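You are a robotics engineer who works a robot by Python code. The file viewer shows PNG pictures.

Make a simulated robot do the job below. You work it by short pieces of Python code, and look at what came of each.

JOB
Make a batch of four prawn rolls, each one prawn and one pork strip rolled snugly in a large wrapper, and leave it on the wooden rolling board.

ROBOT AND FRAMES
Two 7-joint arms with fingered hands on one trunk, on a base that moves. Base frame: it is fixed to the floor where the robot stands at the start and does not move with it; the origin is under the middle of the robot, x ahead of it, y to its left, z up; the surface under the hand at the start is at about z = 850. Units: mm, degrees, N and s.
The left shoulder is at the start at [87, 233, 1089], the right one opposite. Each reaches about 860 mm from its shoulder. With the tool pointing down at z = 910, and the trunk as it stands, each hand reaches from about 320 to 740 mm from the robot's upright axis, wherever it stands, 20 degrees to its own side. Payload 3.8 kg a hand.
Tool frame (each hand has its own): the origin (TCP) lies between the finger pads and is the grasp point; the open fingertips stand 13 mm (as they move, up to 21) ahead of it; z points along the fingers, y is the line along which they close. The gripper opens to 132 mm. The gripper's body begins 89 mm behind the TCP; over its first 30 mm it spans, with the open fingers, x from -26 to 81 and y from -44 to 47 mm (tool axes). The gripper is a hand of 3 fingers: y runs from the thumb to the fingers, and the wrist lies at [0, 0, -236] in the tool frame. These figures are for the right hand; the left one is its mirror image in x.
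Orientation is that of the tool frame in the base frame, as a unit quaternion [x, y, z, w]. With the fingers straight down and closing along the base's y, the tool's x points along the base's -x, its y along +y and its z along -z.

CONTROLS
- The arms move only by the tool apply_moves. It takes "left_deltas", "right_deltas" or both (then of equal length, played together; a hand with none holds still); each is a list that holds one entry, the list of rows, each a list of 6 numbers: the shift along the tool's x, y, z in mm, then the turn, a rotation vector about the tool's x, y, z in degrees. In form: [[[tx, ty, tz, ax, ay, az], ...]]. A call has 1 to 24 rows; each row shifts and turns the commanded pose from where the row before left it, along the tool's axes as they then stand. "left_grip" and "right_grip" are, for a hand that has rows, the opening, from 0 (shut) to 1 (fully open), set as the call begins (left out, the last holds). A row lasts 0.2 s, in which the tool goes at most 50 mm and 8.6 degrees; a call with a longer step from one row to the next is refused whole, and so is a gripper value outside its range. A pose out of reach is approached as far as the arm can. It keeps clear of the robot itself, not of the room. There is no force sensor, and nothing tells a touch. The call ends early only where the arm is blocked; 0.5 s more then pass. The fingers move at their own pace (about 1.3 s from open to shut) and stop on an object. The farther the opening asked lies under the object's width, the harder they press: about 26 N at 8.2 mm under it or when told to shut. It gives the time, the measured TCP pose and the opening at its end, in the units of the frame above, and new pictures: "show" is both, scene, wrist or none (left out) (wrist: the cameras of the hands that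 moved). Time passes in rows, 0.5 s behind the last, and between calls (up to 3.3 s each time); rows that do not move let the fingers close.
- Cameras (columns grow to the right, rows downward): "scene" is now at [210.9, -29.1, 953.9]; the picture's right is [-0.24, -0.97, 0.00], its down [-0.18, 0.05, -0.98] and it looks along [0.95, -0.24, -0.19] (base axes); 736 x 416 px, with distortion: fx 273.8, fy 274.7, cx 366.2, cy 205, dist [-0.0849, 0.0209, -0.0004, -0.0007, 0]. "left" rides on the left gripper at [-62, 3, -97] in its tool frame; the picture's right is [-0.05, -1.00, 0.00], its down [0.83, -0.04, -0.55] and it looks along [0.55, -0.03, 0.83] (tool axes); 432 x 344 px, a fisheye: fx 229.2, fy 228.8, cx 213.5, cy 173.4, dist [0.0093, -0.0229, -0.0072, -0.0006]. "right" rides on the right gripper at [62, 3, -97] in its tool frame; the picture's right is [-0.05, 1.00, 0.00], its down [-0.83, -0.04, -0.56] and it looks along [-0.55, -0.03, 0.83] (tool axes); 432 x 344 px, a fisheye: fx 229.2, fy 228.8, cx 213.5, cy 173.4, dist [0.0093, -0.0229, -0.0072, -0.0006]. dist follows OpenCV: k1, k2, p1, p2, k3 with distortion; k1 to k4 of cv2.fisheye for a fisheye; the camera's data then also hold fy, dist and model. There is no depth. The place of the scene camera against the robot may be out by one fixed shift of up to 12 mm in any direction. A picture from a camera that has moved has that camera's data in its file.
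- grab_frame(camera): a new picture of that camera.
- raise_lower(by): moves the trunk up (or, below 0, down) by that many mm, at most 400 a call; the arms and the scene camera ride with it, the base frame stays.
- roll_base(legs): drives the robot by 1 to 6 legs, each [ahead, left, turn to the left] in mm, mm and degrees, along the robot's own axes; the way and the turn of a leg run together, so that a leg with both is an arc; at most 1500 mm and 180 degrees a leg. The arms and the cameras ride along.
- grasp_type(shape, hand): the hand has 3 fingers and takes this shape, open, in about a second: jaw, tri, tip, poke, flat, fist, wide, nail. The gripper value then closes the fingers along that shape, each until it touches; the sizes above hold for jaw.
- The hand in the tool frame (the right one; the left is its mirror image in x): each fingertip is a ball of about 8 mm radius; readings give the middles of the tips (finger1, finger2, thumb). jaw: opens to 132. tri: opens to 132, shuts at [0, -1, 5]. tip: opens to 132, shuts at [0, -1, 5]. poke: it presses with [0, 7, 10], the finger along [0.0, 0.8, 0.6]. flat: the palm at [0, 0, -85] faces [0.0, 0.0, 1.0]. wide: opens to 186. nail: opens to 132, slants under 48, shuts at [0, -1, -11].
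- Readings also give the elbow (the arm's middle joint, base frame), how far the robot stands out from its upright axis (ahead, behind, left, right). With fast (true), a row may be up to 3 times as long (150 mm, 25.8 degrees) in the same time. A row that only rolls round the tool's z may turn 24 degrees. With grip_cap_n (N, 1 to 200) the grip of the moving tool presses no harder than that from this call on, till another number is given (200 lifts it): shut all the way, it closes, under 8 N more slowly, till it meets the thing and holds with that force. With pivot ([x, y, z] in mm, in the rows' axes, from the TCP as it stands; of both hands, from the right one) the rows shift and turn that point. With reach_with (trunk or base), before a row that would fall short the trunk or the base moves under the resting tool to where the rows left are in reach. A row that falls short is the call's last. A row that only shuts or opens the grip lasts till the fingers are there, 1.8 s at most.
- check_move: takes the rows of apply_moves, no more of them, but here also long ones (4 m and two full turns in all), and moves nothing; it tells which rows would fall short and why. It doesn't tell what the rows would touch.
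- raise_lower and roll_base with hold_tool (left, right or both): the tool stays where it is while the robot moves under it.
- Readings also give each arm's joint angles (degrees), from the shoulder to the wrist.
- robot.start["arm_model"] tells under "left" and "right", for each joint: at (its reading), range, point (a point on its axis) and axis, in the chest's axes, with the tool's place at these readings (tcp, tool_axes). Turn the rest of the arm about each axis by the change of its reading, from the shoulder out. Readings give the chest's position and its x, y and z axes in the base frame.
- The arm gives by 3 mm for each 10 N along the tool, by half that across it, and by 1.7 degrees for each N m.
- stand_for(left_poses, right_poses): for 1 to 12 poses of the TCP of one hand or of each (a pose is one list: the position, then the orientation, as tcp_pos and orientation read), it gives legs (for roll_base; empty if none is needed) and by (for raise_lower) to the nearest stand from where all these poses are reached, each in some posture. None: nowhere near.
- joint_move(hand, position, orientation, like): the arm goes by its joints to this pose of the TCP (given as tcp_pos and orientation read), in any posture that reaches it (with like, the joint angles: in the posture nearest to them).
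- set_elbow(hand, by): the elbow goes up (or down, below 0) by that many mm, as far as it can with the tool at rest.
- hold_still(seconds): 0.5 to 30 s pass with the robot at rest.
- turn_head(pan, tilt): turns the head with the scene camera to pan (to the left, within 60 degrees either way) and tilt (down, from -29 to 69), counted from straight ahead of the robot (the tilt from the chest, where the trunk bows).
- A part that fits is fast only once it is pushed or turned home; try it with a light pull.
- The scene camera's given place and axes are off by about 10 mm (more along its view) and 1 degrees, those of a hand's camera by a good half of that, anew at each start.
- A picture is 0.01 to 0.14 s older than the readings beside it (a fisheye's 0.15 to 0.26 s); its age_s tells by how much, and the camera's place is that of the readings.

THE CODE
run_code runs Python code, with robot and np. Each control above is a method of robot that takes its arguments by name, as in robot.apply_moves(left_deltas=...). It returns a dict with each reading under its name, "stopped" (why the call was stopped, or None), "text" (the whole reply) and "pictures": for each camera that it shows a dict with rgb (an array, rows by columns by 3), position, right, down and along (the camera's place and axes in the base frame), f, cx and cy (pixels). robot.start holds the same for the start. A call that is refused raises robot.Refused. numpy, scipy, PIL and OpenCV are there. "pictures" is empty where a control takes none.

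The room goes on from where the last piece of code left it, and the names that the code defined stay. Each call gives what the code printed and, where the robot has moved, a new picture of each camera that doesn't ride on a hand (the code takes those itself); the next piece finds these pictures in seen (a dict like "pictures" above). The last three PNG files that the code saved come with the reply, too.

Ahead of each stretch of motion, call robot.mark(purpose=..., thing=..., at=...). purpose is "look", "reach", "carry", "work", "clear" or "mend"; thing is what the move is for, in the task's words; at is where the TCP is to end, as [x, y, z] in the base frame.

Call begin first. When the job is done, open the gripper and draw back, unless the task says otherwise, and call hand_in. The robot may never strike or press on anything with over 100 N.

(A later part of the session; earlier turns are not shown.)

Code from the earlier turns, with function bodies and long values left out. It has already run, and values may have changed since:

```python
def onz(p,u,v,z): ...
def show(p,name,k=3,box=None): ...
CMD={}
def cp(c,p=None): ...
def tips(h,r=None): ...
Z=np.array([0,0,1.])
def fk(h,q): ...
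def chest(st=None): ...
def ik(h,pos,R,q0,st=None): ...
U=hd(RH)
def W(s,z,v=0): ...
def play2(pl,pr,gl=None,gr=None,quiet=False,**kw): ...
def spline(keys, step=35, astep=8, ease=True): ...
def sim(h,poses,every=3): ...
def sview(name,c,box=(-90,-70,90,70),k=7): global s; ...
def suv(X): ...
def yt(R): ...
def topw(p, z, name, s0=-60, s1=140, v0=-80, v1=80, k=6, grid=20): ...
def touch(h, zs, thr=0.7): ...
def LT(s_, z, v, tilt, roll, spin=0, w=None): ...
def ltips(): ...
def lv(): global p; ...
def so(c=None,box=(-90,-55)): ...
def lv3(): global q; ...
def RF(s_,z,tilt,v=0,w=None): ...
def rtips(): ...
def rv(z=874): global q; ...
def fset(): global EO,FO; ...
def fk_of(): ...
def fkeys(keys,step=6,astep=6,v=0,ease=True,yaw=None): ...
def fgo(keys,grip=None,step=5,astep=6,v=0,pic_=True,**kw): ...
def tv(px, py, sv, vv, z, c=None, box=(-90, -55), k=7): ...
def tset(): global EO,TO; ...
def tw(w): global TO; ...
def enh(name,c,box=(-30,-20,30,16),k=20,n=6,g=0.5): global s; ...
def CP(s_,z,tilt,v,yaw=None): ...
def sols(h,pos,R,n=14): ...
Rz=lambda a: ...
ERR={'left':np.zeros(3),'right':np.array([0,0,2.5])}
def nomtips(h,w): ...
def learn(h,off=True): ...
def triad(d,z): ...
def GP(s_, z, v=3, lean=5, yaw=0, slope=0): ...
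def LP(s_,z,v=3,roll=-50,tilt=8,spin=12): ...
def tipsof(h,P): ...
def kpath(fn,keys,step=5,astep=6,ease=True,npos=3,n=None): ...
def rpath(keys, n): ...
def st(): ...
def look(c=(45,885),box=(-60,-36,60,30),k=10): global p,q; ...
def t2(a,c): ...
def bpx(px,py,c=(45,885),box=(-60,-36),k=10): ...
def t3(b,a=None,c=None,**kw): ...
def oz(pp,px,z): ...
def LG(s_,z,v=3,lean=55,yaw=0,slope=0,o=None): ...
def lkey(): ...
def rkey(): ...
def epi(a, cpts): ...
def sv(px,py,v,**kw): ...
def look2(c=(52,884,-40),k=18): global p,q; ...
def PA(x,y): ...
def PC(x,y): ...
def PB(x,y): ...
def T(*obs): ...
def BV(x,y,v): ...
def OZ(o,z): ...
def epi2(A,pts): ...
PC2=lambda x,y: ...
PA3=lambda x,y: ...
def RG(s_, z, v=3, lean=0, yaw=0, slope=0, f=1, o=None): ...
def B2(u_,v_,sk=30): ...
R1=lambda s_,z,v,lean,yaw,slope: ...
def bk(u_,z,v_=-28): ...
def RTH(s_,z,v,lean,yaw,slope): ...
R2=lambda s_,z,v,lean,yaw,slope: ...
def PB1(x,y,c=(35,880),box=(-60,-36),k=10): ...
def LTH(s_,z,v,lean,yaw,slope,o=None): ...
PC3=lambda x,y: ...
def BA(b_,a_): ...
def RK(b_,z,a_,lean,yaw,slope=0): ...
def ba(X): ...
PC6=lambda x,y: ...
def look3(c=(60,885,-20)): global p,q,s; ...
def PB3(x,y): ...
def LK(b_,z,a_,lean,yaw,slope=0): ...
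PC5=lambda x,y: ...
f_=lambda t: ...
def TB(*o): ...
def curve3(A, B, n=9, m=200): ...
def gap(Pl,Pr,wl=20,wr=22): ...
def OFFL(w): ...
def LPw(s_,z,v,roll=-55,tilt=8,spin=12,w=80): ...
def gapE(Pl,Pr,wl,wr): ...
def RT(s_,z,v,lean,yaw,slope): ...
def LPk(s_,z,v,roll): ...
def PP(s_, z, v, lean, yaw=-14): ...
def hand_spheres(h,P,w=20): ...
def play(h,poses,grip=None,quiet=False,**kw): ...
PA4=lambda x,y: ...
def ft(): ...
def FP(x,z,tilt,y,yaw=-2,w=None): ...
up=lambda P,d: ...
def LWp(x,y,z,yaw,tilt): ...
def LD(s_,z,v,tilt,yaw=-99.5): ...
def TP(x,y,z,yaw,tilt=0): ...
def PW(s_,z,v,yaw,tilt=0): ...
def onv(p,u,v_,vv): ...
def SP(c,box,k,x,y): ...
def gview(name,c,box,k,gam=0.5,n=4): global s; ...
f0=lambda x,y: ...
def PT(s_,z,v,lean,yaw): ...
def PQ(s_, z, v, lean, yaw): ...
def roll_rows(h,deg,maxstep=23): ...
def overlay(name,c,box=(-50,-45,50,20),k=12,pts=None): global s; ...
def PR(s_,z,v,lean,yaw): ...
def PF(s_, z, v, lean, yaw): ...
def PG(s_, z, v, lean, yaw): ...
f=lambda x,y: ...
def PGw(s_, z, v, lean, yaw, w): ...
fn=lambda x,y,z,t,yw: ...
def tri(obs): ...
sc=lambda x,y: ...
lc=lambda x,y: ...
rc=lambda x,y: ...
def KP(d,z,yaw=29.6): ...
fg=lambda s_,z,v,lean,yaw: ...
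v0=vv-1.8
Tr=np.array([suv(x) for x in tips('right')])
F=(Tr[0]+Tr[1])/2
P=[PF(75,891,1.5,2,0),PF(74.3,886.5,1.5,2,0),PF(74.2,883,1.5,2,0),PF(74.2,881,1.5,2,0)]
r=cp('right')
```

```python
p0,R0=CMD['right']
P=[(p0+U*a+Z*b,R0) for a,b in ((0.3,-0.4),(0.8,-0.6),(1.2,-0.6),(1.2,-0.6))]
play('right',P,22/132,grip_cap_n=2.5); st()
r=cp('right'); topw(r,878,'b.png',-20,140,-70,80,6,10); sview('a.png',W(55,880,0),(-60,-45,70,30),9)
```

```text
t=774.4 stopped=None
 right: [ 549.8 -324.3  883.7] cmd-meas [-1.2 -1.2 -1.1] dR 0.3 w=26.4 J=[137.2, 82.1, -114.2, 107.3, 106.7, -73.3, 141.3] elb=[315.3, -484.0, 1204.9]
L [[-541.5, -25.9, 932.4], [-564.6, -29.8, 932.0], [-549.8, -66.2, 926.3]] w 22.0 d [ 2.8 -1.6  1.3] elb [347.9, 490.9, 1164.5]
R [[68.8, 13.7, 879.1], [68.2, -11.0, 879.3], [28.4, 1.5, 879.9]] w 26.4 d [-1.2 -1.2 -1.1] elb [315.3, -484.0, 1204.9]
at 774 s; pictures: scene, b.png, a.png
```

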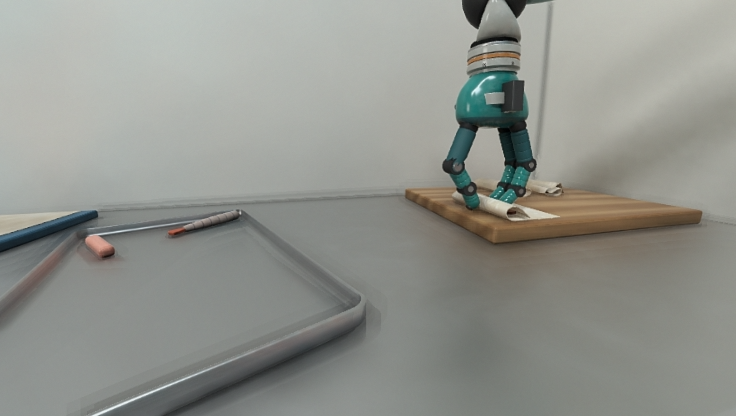

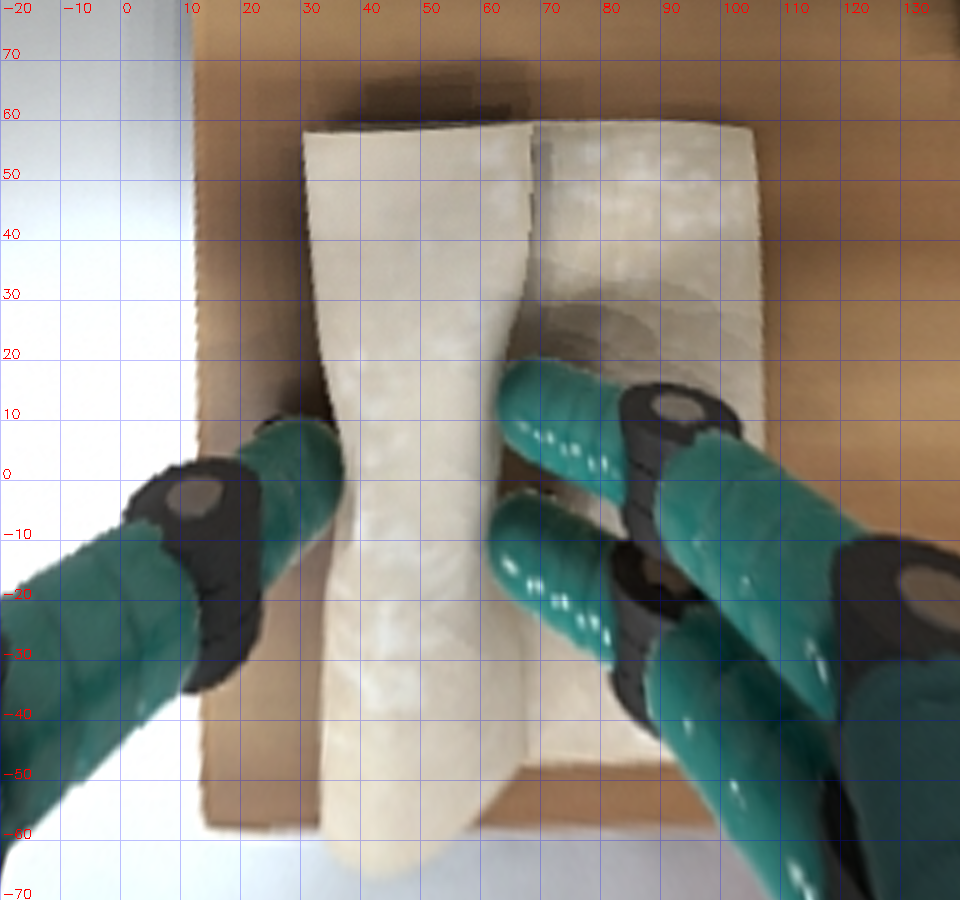

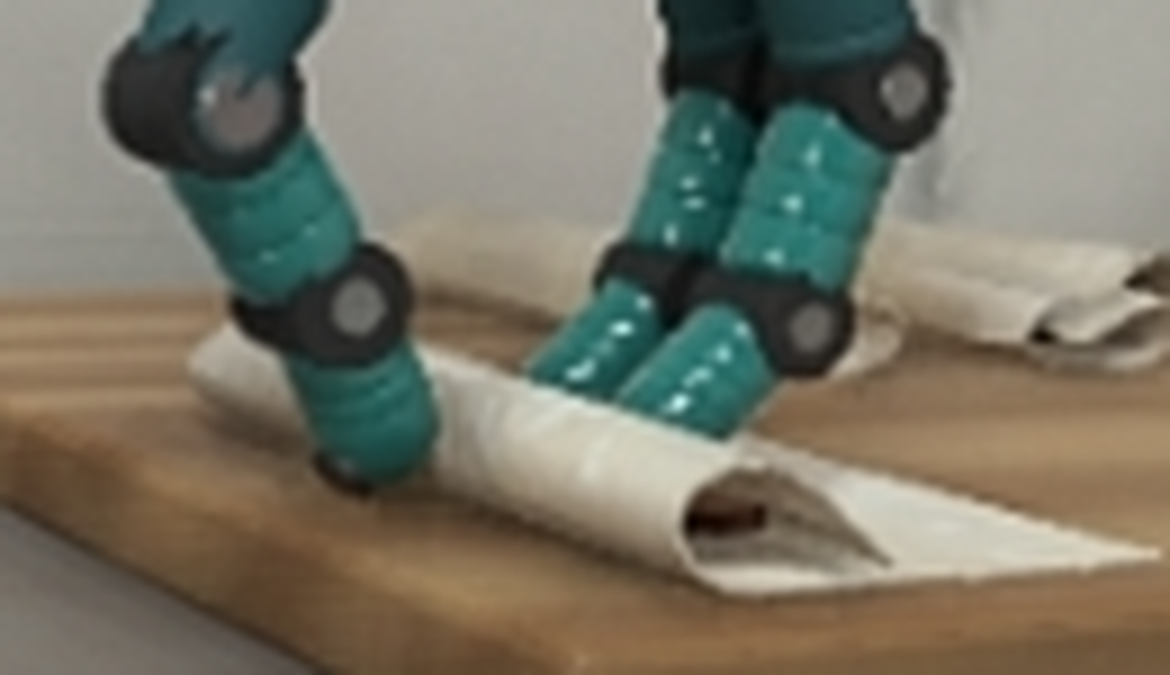

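```python
p0,R0=CMD['right']
robot.mark(purpose='work',thing='third prawn roll',at=[float(x) for x in W(58,886,3)])
CMDs=CMD['right']
P=[(p0+Z*1.4,R0)]+[(p0+Z*1.4,R) for p,R in roll_rows('right',-199,14)]
play('right',P+[P[-1]]); st()
r=cp('right'); topw(r,870,'b.png',-50,110,-80,80,6,10); sview('a.png',W(40,880,0),(-60,-45,70,30),9)
```

```text
t=778.2 stopped=None
 right: [ 550.4 -323.9  886.9] cmd-meas [-1.8 -1.6 -2.9] dR 0.2 w=26.3 J=[129.0, 83.5, -102.7, 107.1, 104.4, -78.0, -56.8] elb=[315.9, -494.6, 1184.0]
L [[-541.5, -25.9, 932.1], [-564.6, -29.8, 931.7], [-549.8, -66.2, 926.0]] w 22.0 d [ 2.8 -1.6  1.6] elb [346.7, 494.1, 1164.6]
R [[34.3, -16.2, 881.2], [28.1, 6.8, 880.8], [68.2, 8.5, 884.4]] w 26.3 d [-1.8 -1.6 -2.9] elb [315.9, -494.6, 1184.0]
at 778 s; pictures: scene, b.png, a.png
```

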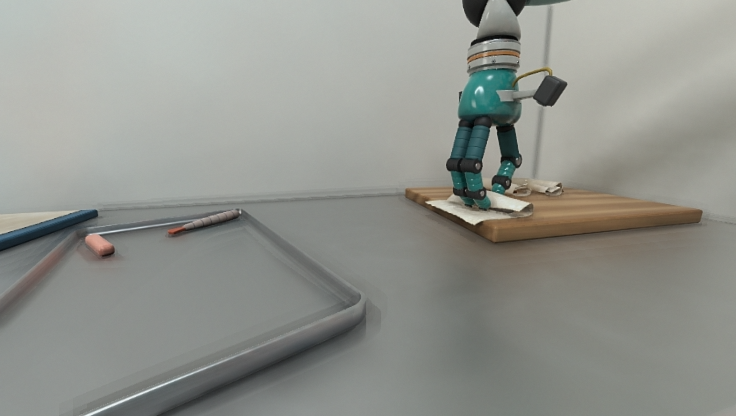

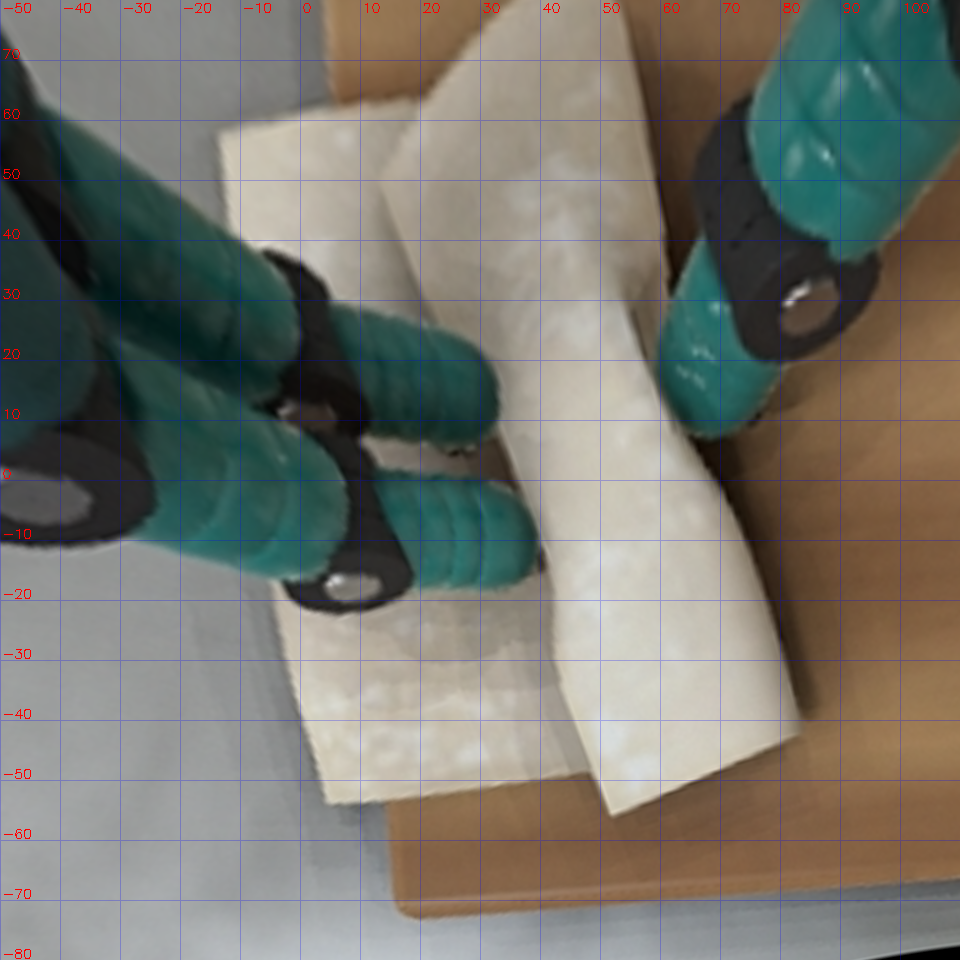

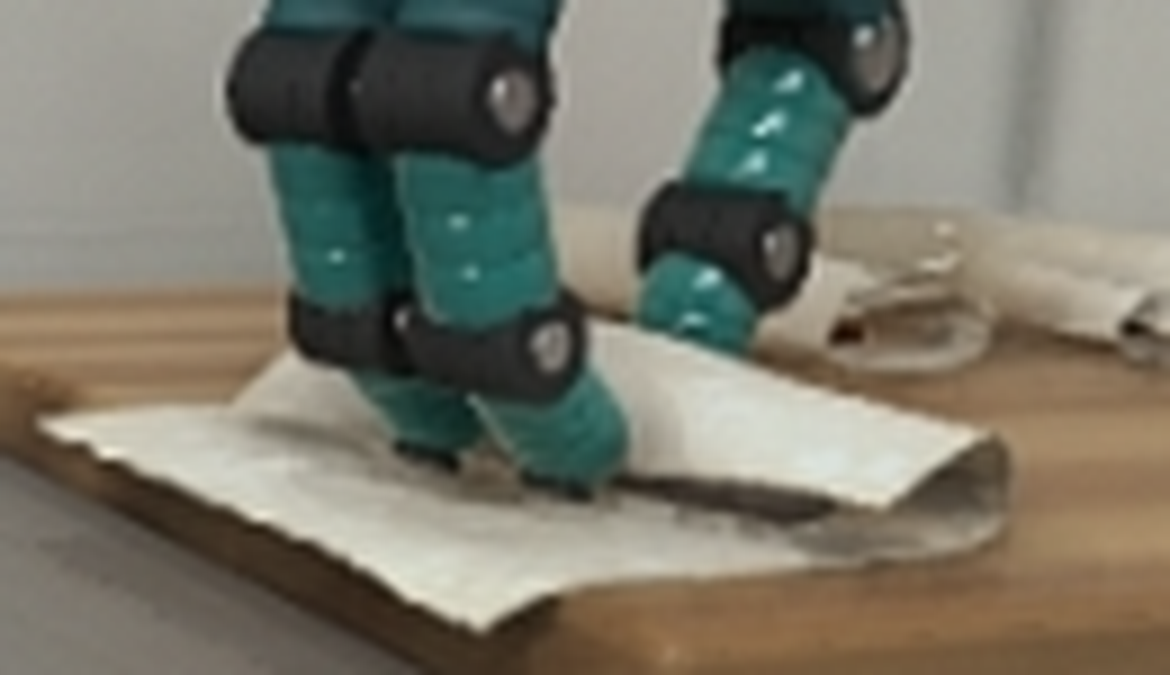

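```python
r=cp('right'); topw(r,870,'b.png',-50,110,-80,80,6,10); show(r,'c.png',2); sview('a.png',W(40,880,0),(-60,-45,70,30),9)
```

```text
at 778 s; pictures: b.png, c.png, a.png
```

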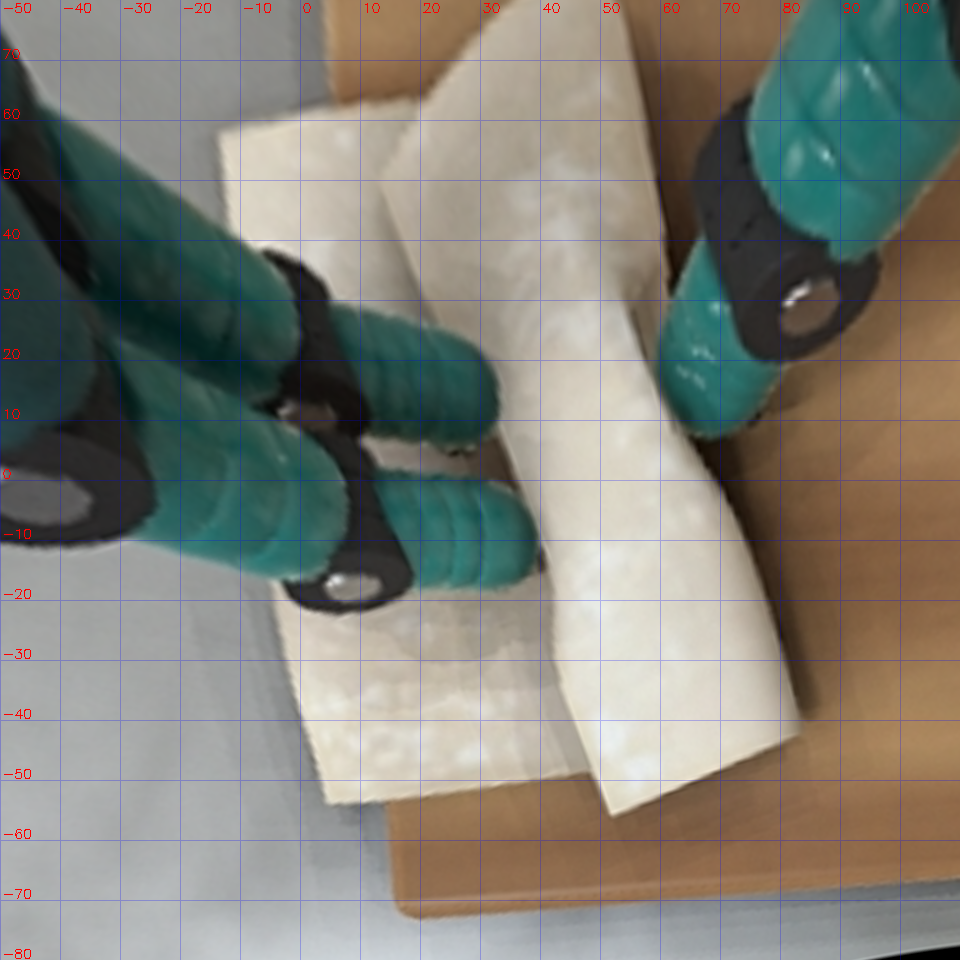

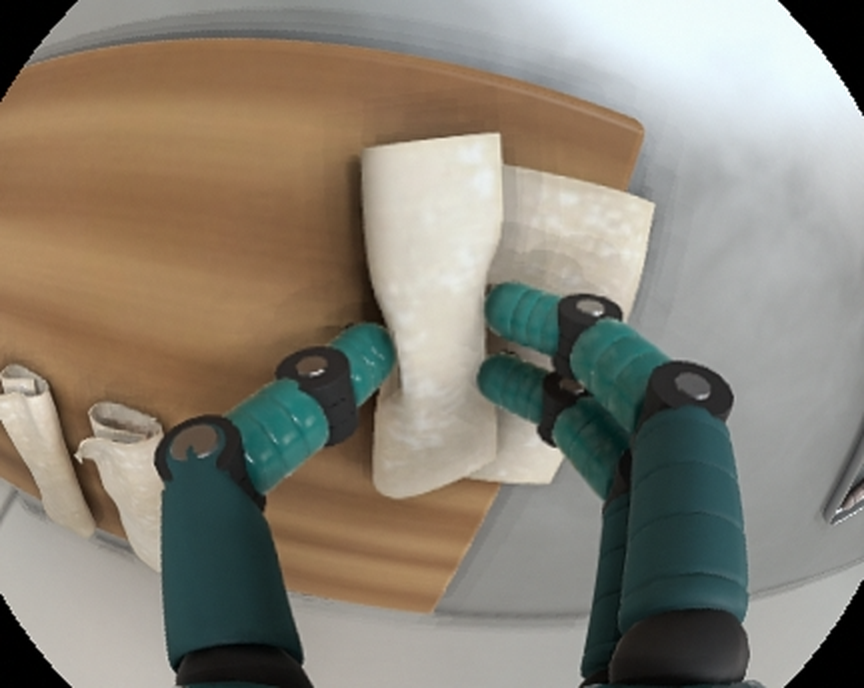

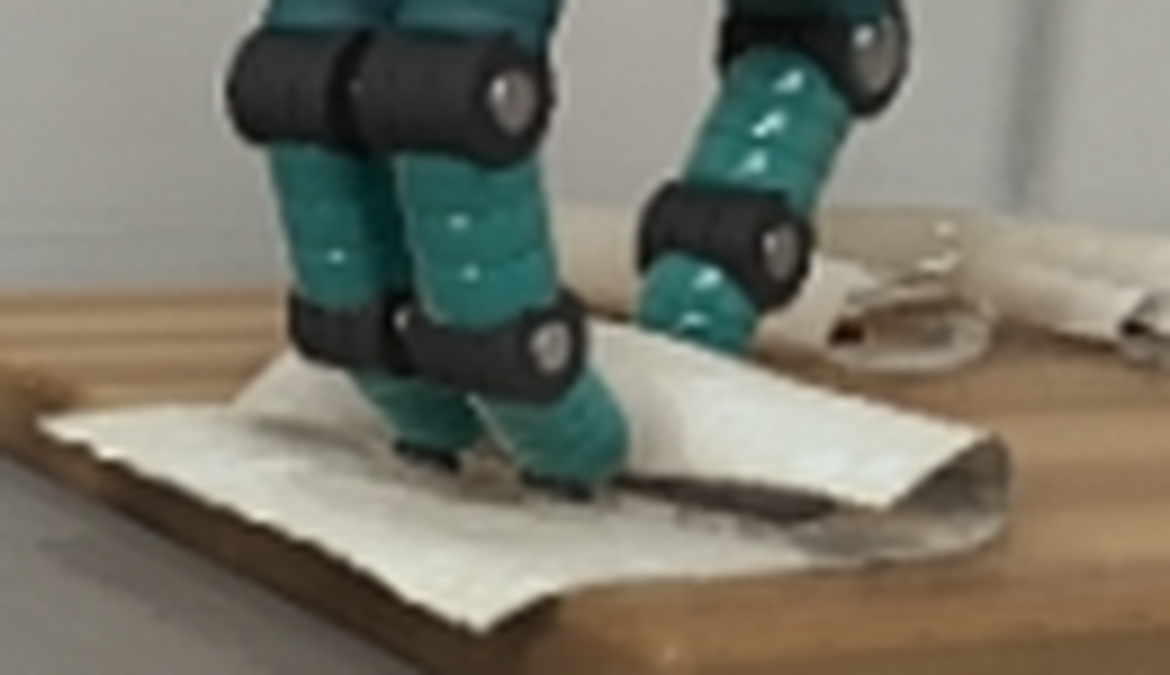

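```python
learn('right')
Tt,Rr=CMD['right']; c=suv(Tt-ERR['right']+Rr.apply([0,-0.5,4.5])); print(c)
P=kpath(PP,[(c[0],c[2],c[1],-1.9,19),(c[0]+0.5,881.7,3,0,-1)],step=5,astep=6)
play('right',P+[P[-1]]*2); st()
r=cp('right'); topw(r,869,'b.png',-50,110,-80,80,6,10); sview('a.png',W(40,880,0),(-60,-45,70,30),9)
```

```text
[ 49.2   2.  882.4]
t=779.6 stopped=None
 right: [ 551.7 -324.9  884.2] cmd-meas [-2.1 -1.4 -0.9] dR 0.1 w=26.3 J=[128.2, 84.5, -102.2, 106.9, 105.1, -76.7, -38.2] elb=[317.2, -495.2, 1182.2]
L [[-541.6, -25.9, 932.3], [-564.7, -29.8, 931.9], [-549.9, -66.2, 926.2]] w 22.0 d [ 2.8 -1.7  1.4] elb [346.7, 494.1, 1164.6]
R [[29.6, -8.8, 878.9], [31.6, 15.0, 878.7], [70.0, 2.9, 881.1]] w 26.3 d [-2.1 -1.4 -0.9] elb [317.2, -495.2, 1182.2]
at 780 s; pictures: scene, b.png, a.png
```

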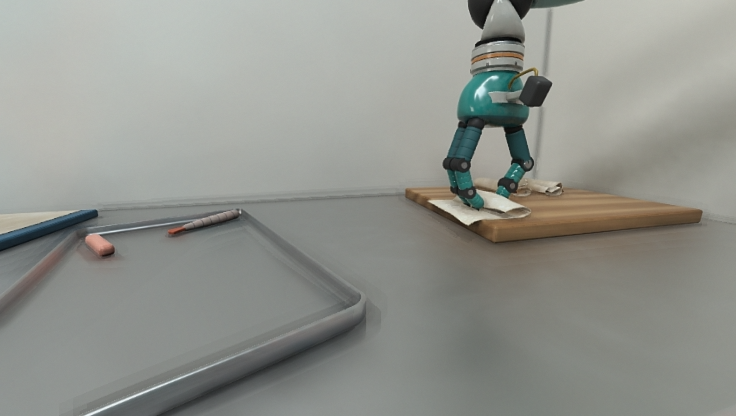

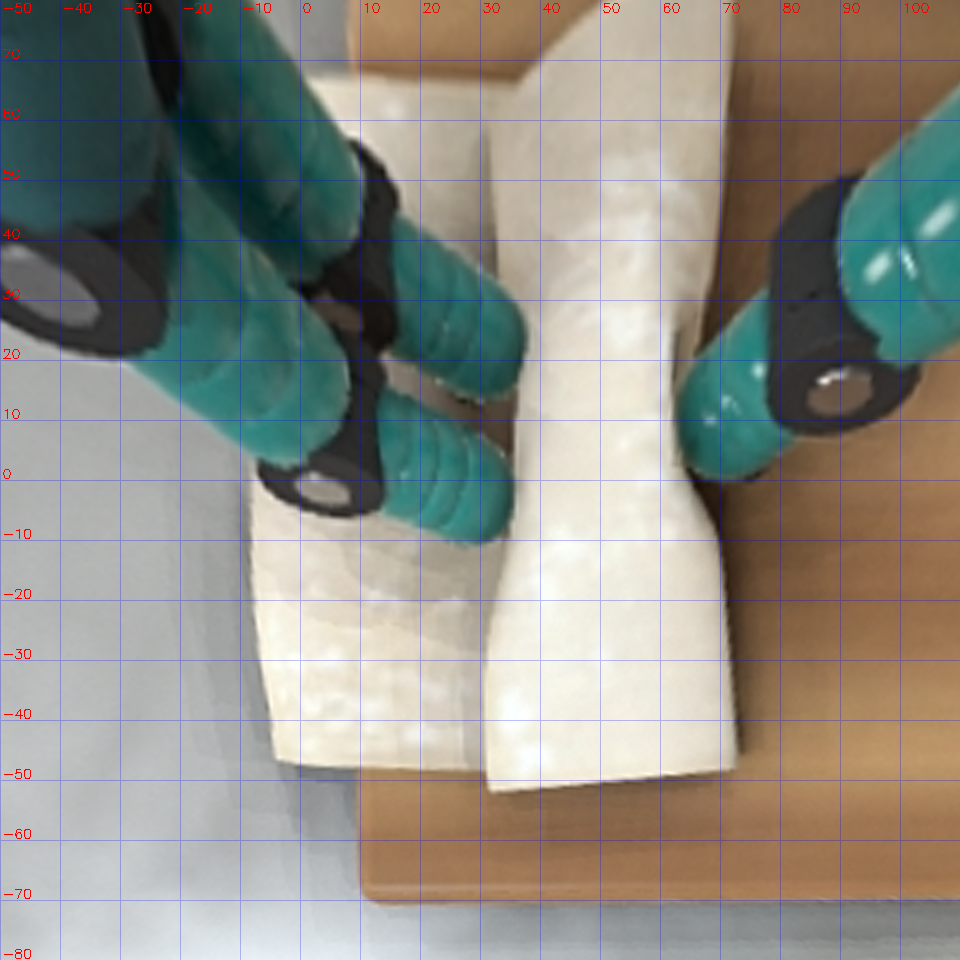

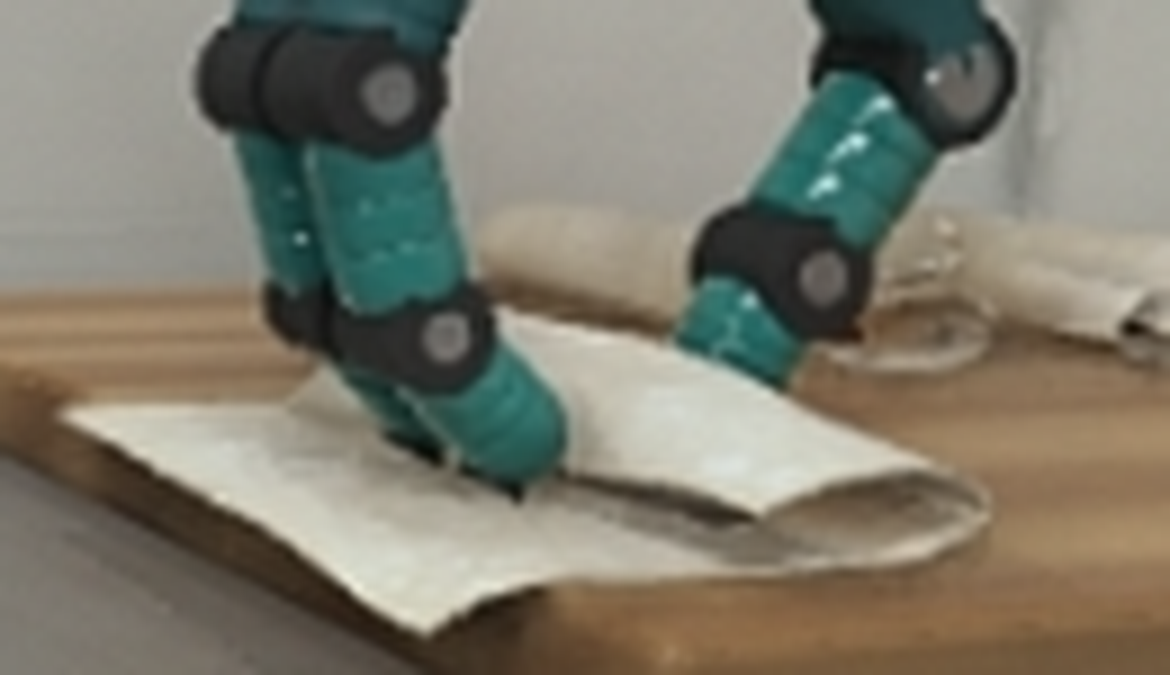

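```python
ERR['right']=np.array([-2.0,-1.4,-1.5])
robot.mark(purpose='reach',thing='tail of third wrapper',at=[float(x) for x in W(2,876,9)])
P=[PP(50,882,3,0,-1),PP(50,883,3,0,-1),PP(50,889,3,0,-1),PP(49,899,4,-2,-1),PP(44,908,6,-7,-1.5)]
play('right',P+[P[-1]],42/132,grip_cap_n=200); learn('right'); st()
r=cp('right'); topw(r,869,'b.png',-50,110,-70,90,6,10); topw(r,882,'c.png',-50,110,-70,90,6,10); sview('a.png',W(40,880,0),(-60,-45,70,30),9)
```

```text
t=781.2 stopped=None
 right: [ 555.4 -319.4  913.1] cmd-meas [-2.  -1.1 -2.2] dR 0.5 w=42.4 J=[132.9, 80.0, -103.2, 105.5, 104.3, -83.7, -33.6] elb=[329.1, -477.8, 1198.5]
L [[-540.8, -25.6, 933.3], [-563.9, -29.5, 933.0], [-549.2, -65.9, 927.4]] w 22.0 d [ 2.6 -0.9  0.3] elb [350.2, 491.7, 1166.1]
R [[15.3, -5.1, 904.8], [16.2, 18.8, 904.5], [73.3, 5.3, 912.5]] w 42.4 d [-2.  -1.1 -2.2] elb [329.1, -477.8, 1198.5]
at 781 s; pictures: scene, b.png, c.png, a.png
```

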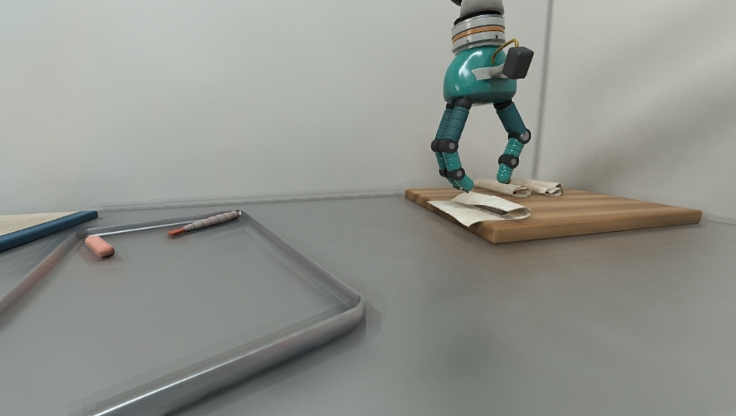

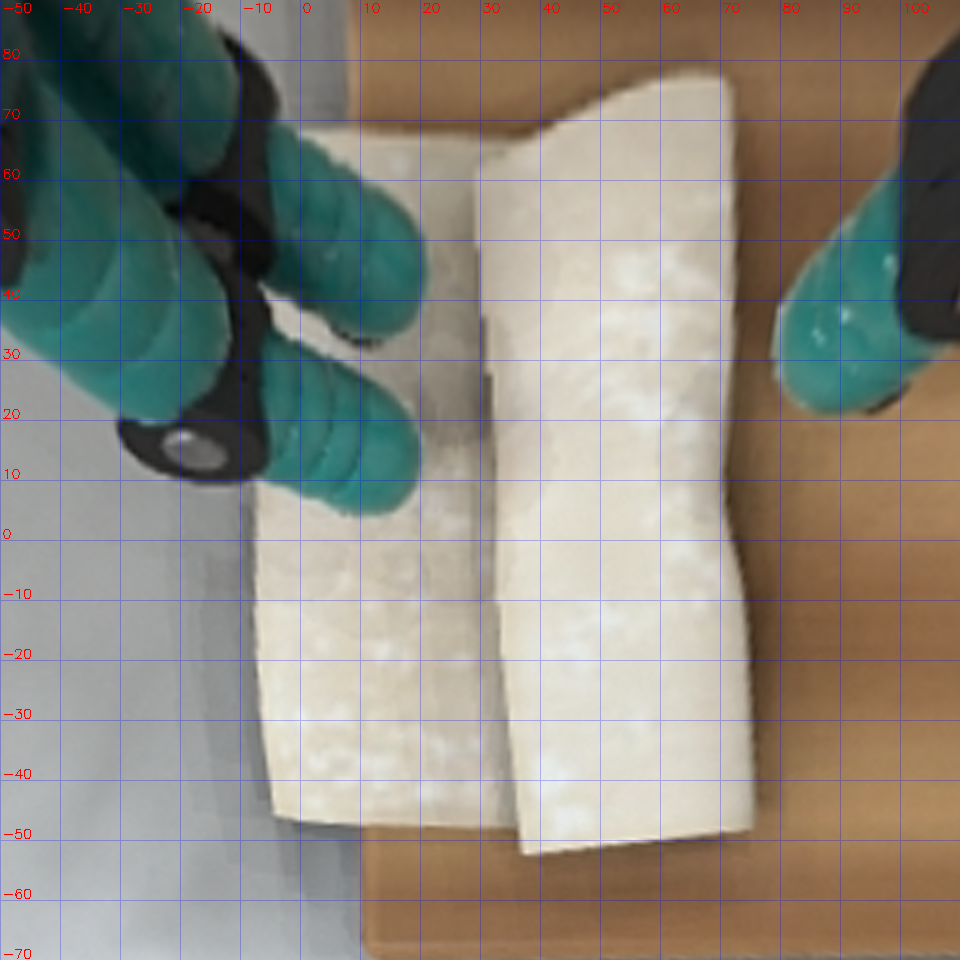

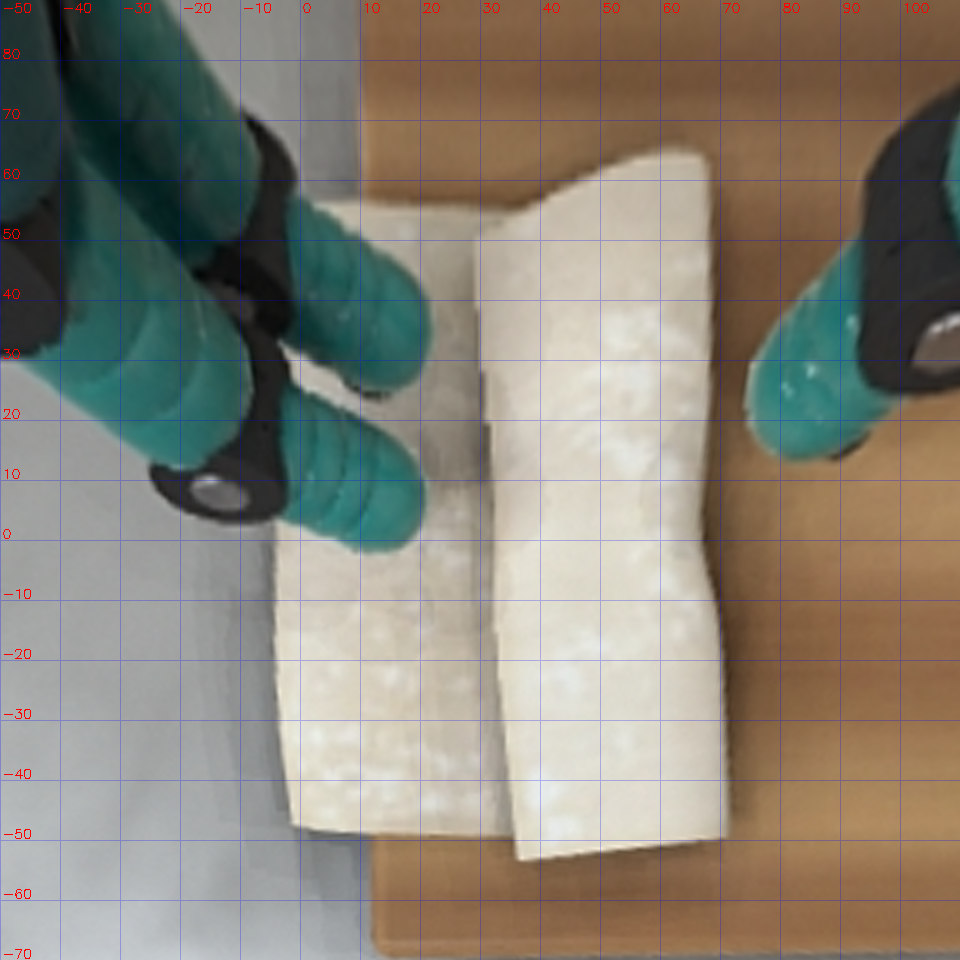

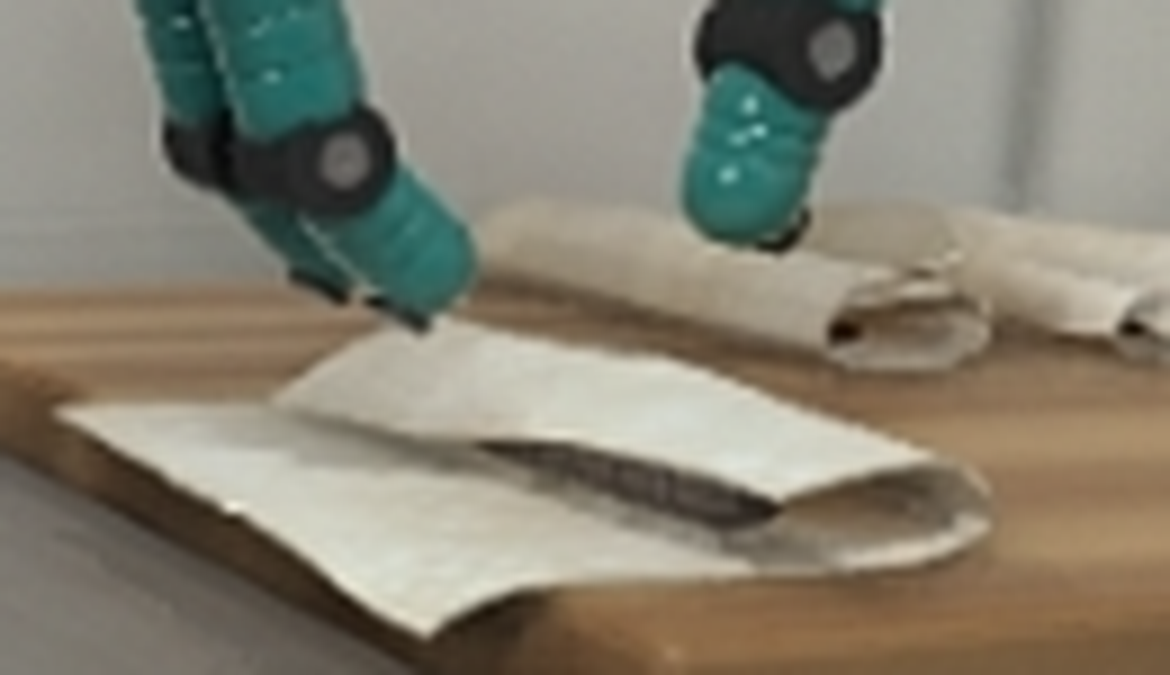

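```python
print([suv(onz(*SP(W(40,880,0),(-60,-45,70,30),9,x,y),z)).round(1).tolist() for x,y,z in ((735,527,870),(640,505,870),(570,478,870))])
Tr=np.array([suv(x) for x in tips('right')]); F=(Tr[0]+Tr[1])/2
fg=lambda s_,z,v,lean,yaw: PGw(s_,z,v,lean,yaw,19)
keys=[(F[0]+11.5,F[2]+1.4,F[1],-7,-1.5),(0,901,8,-17,-1.5),(-20,883,9,-29,-1.5),(-23.5,868,9,-33,-1.5),(-17,861.3,9,-33.5,-1.5),(-9,860.7,9,-33.5,-1.5)]
P=kpath(fg,keys,step=7.5,astep=5); print(len(P))
play('right',P+[P[-1]],19/132); st()
r=cp('right'); topw(r,868,'b.png',-40,90,-60,80,6,10); sview('a.png',W(20,880,0),(-80,-50,80,35),7)
```

```text
[[49.8, -28.7, 870.0], [45.1, -14.9, 870.0], [45.6, 1.9, 870.0]]
13
t=784.0 stopped=None
 right: [ 562.5 -281.2  874.4] cmd-meas [ 0.1 -0.1 -1.9] dR 0.5 w=18.2 J=[131.5, 55.1, -109.7, 98.0, 97.5, -96.3, -18.7] elb=[419.5, -372.3, 1188.6]
L [[-541.1, -25.6, 933.3], [-564.2, -29.6, 932.9], [-549.4, -65.9, 927.2]] w 22.0 d [ 2.6 -1.2  0.4] elb [345.8, 493.9, 1164.5]
R [[-7.4, -4.8, 860.3], [-6.9, 19.3, 860.6], [21.3, 6.1, 879.6]] w 18.2 d [ 0.1 -0.1 -1.9] elb [419.5, -372.3, 1188.6]
at 784 s; pictures: scene, b.png, a.png
```

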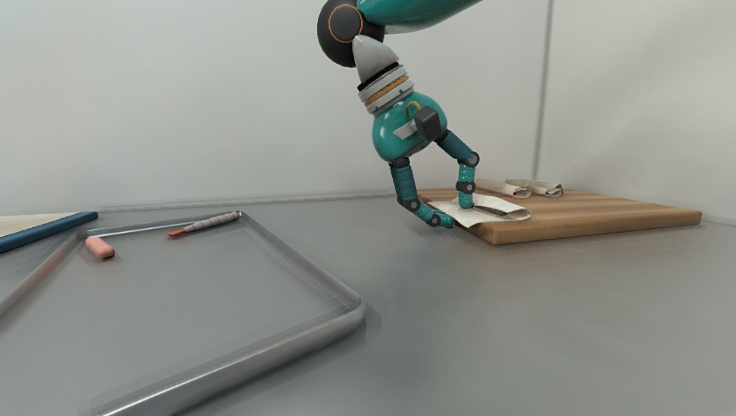

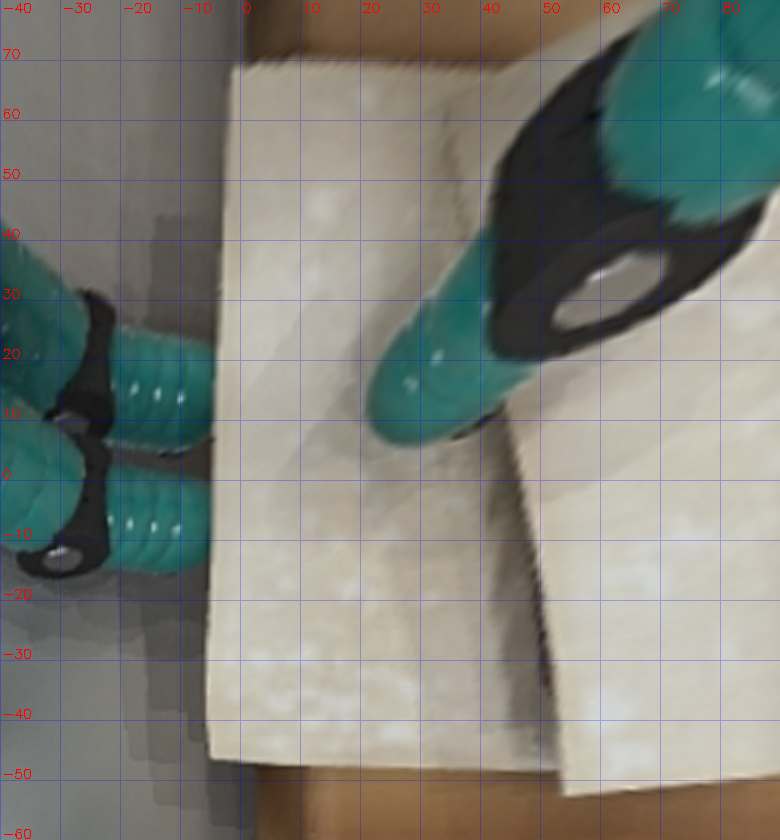

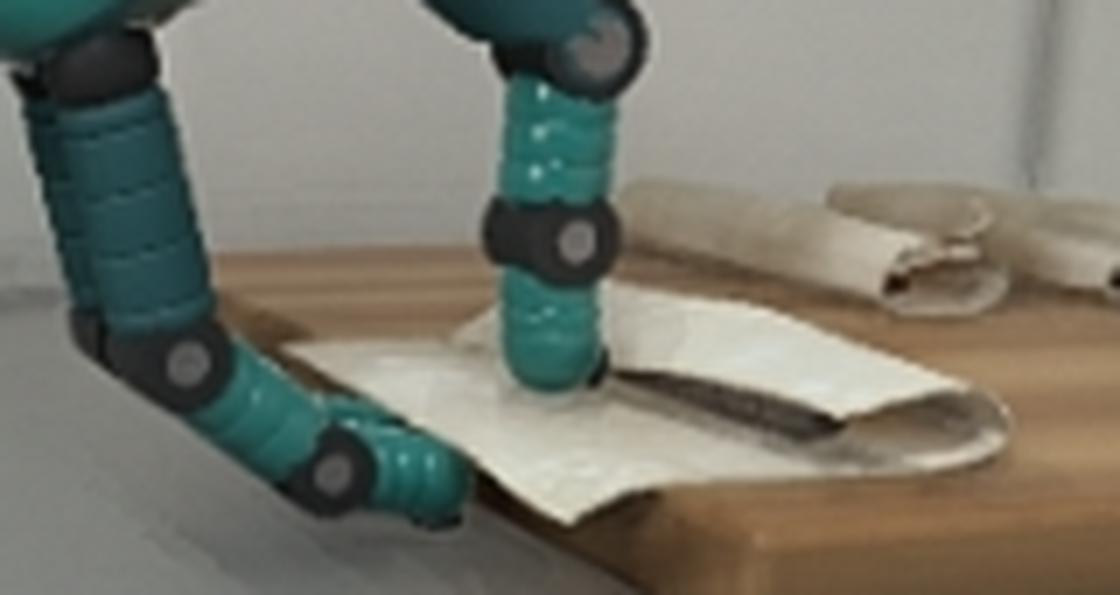

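```python
P=[fg(-6.6,861.3,10,-33.5,-1.5),fg(-5.8,863.5,10.5,-32.5,-1.5),fg(-6.3,866.3,10.5,-31,-1.5),fg(-6.8,868.5,10.5,-30,-1.5)]
play('right',P,quiet=True); st()
play('right',[P[-1]]*4,0,grip_cap_n=5); st()
r=cp('right'); show(r,'b.png',2); sview('a.png',W(20,880,0),(-80,-50,80,35),7)
```

```text
L [[-541.3, -25.7, 933.7], [-564.4, -29.6, 933.3], [-549.6, -65.9, 927.6]] w 22.0 d [ 2.6 -1.4  0. ] elb [347.4, 494.1, 1163.2]
R [[-5.5, -5.1, 868.5], [-4.9, 19.0, 868.8], [24.2, 5.8, 886.2]] w 18.2 d [ 1.9 -0.7 -2.4] elb [409.5, -384.8, 1196.5]
t=786.8 stopped=None
 right: [ 562.4 -283.9  882. ] cmd-meas [ 1.2 -0.6 -2.5] dR 0.4 w=0.0 J=[133.8, 57.9, -110.1, 99.6, 98.8, -94.2, -19.8] elb=[410.4, -384.3, 1196.5]
L [[-541.1, -26.2, 932.1], [-564.2, -30.2, 931.7], [-549.4, -66.5, 926.0]] w 22.0 d [ 3.2 -1.3  1.6] elb [347.4, 494.1, 1163.2]
R [[2.1, -4.4, 873.5], [3.2, 18.8, 872.4], [12.6, 6.7, 881.1]] w 0.0 d [ 1.2 -0.6 -2.5] elb [410.4, -384.3, 1196.5]
at 787 s; pictures: scene, b.png, a.png
```

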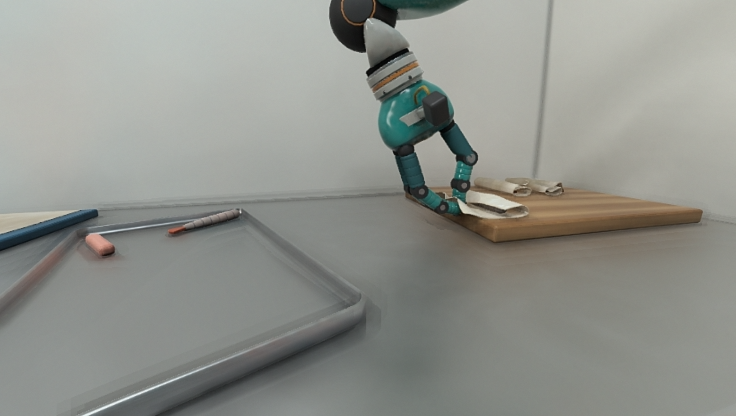

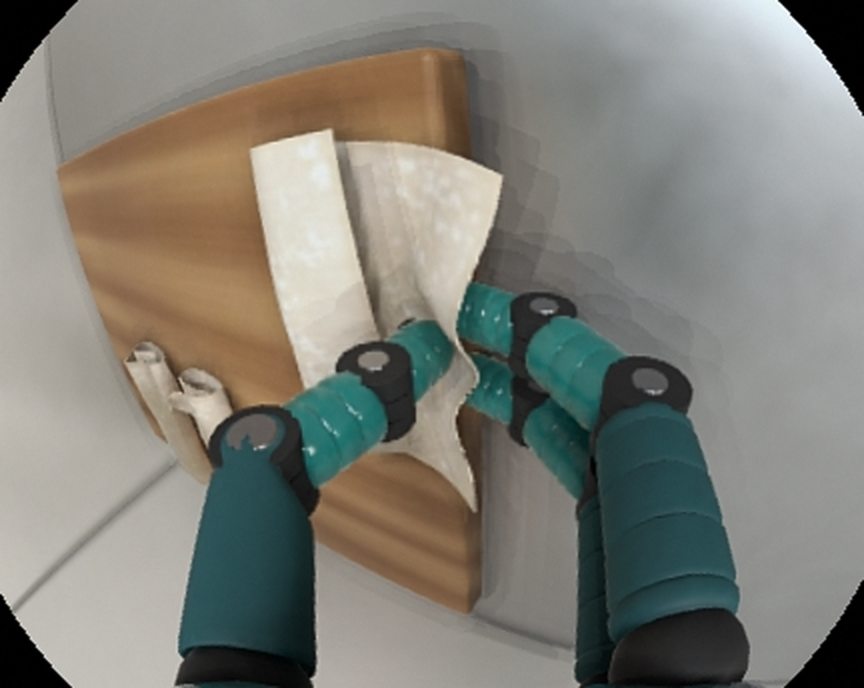

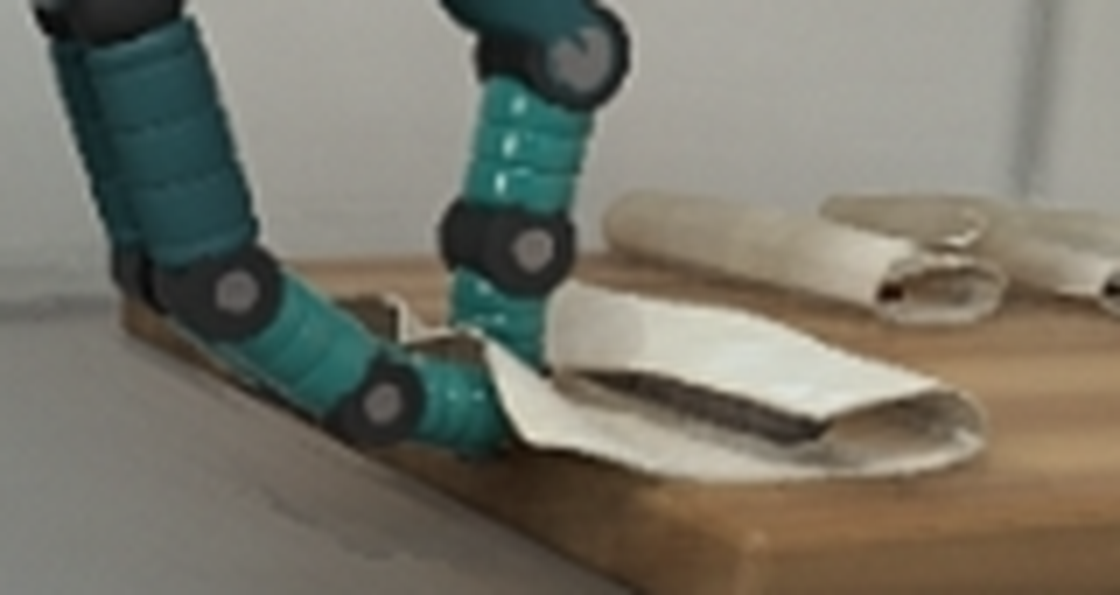

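```python
learn('right')
th=suv(tips('right')[2]); print(th); vt=th[1]
keys=[(th[0],th[2],vt,-30,-1.5),(14,891.5,vt,-26,-1),(21,896.5,vt,-15,0),(29,897,vt,-2,1)]
P=kpath(PT,keys,step=6,astep=5); print(len(P))
robot.mark(purpose='work',thing='tail of third wrapper',at=[float(x) for x in W(68,900,vt)])
play('right',P+[P[-1]]); st()
r=cp('right'); topw(r,882,'b.png',-20,110,-60,80,6,10); sview('a.png',W(40,880,0),(-60,-45,70,30),9)
```

```text
[ 12.6   6.7 881.1]
8
t=789.0 stopped=None
 right: [ 560.7 -301.2  899.6] cmd-meas [-0.2 -0.5 -1.7] dR 0.2 w=0.0 J=[130.8, 79.5, -102.7, 104.8, 106.1, -78.8, -37.1] elb=[332.5, -478.2, 1191.8]
L [[-540.9, -26.1, 931.8], [-564.1, -30.0, 931.4], [-549.3, -66.4, 925.7]] w 22.0 d [ 3.1 -1.1  1.9] elb [345.3, 492.2, 1164.4]
R [[18.1, -4.3, 894.2], [16.2, 20.4, 895.3], [28.9, 8.2, 896.2]] w 0.0 d [-0.2 -0.5 -1.7] elb [332.5, -478.2, 1191.8]
at 789 s; pictures: scene, b.png, a.png
```

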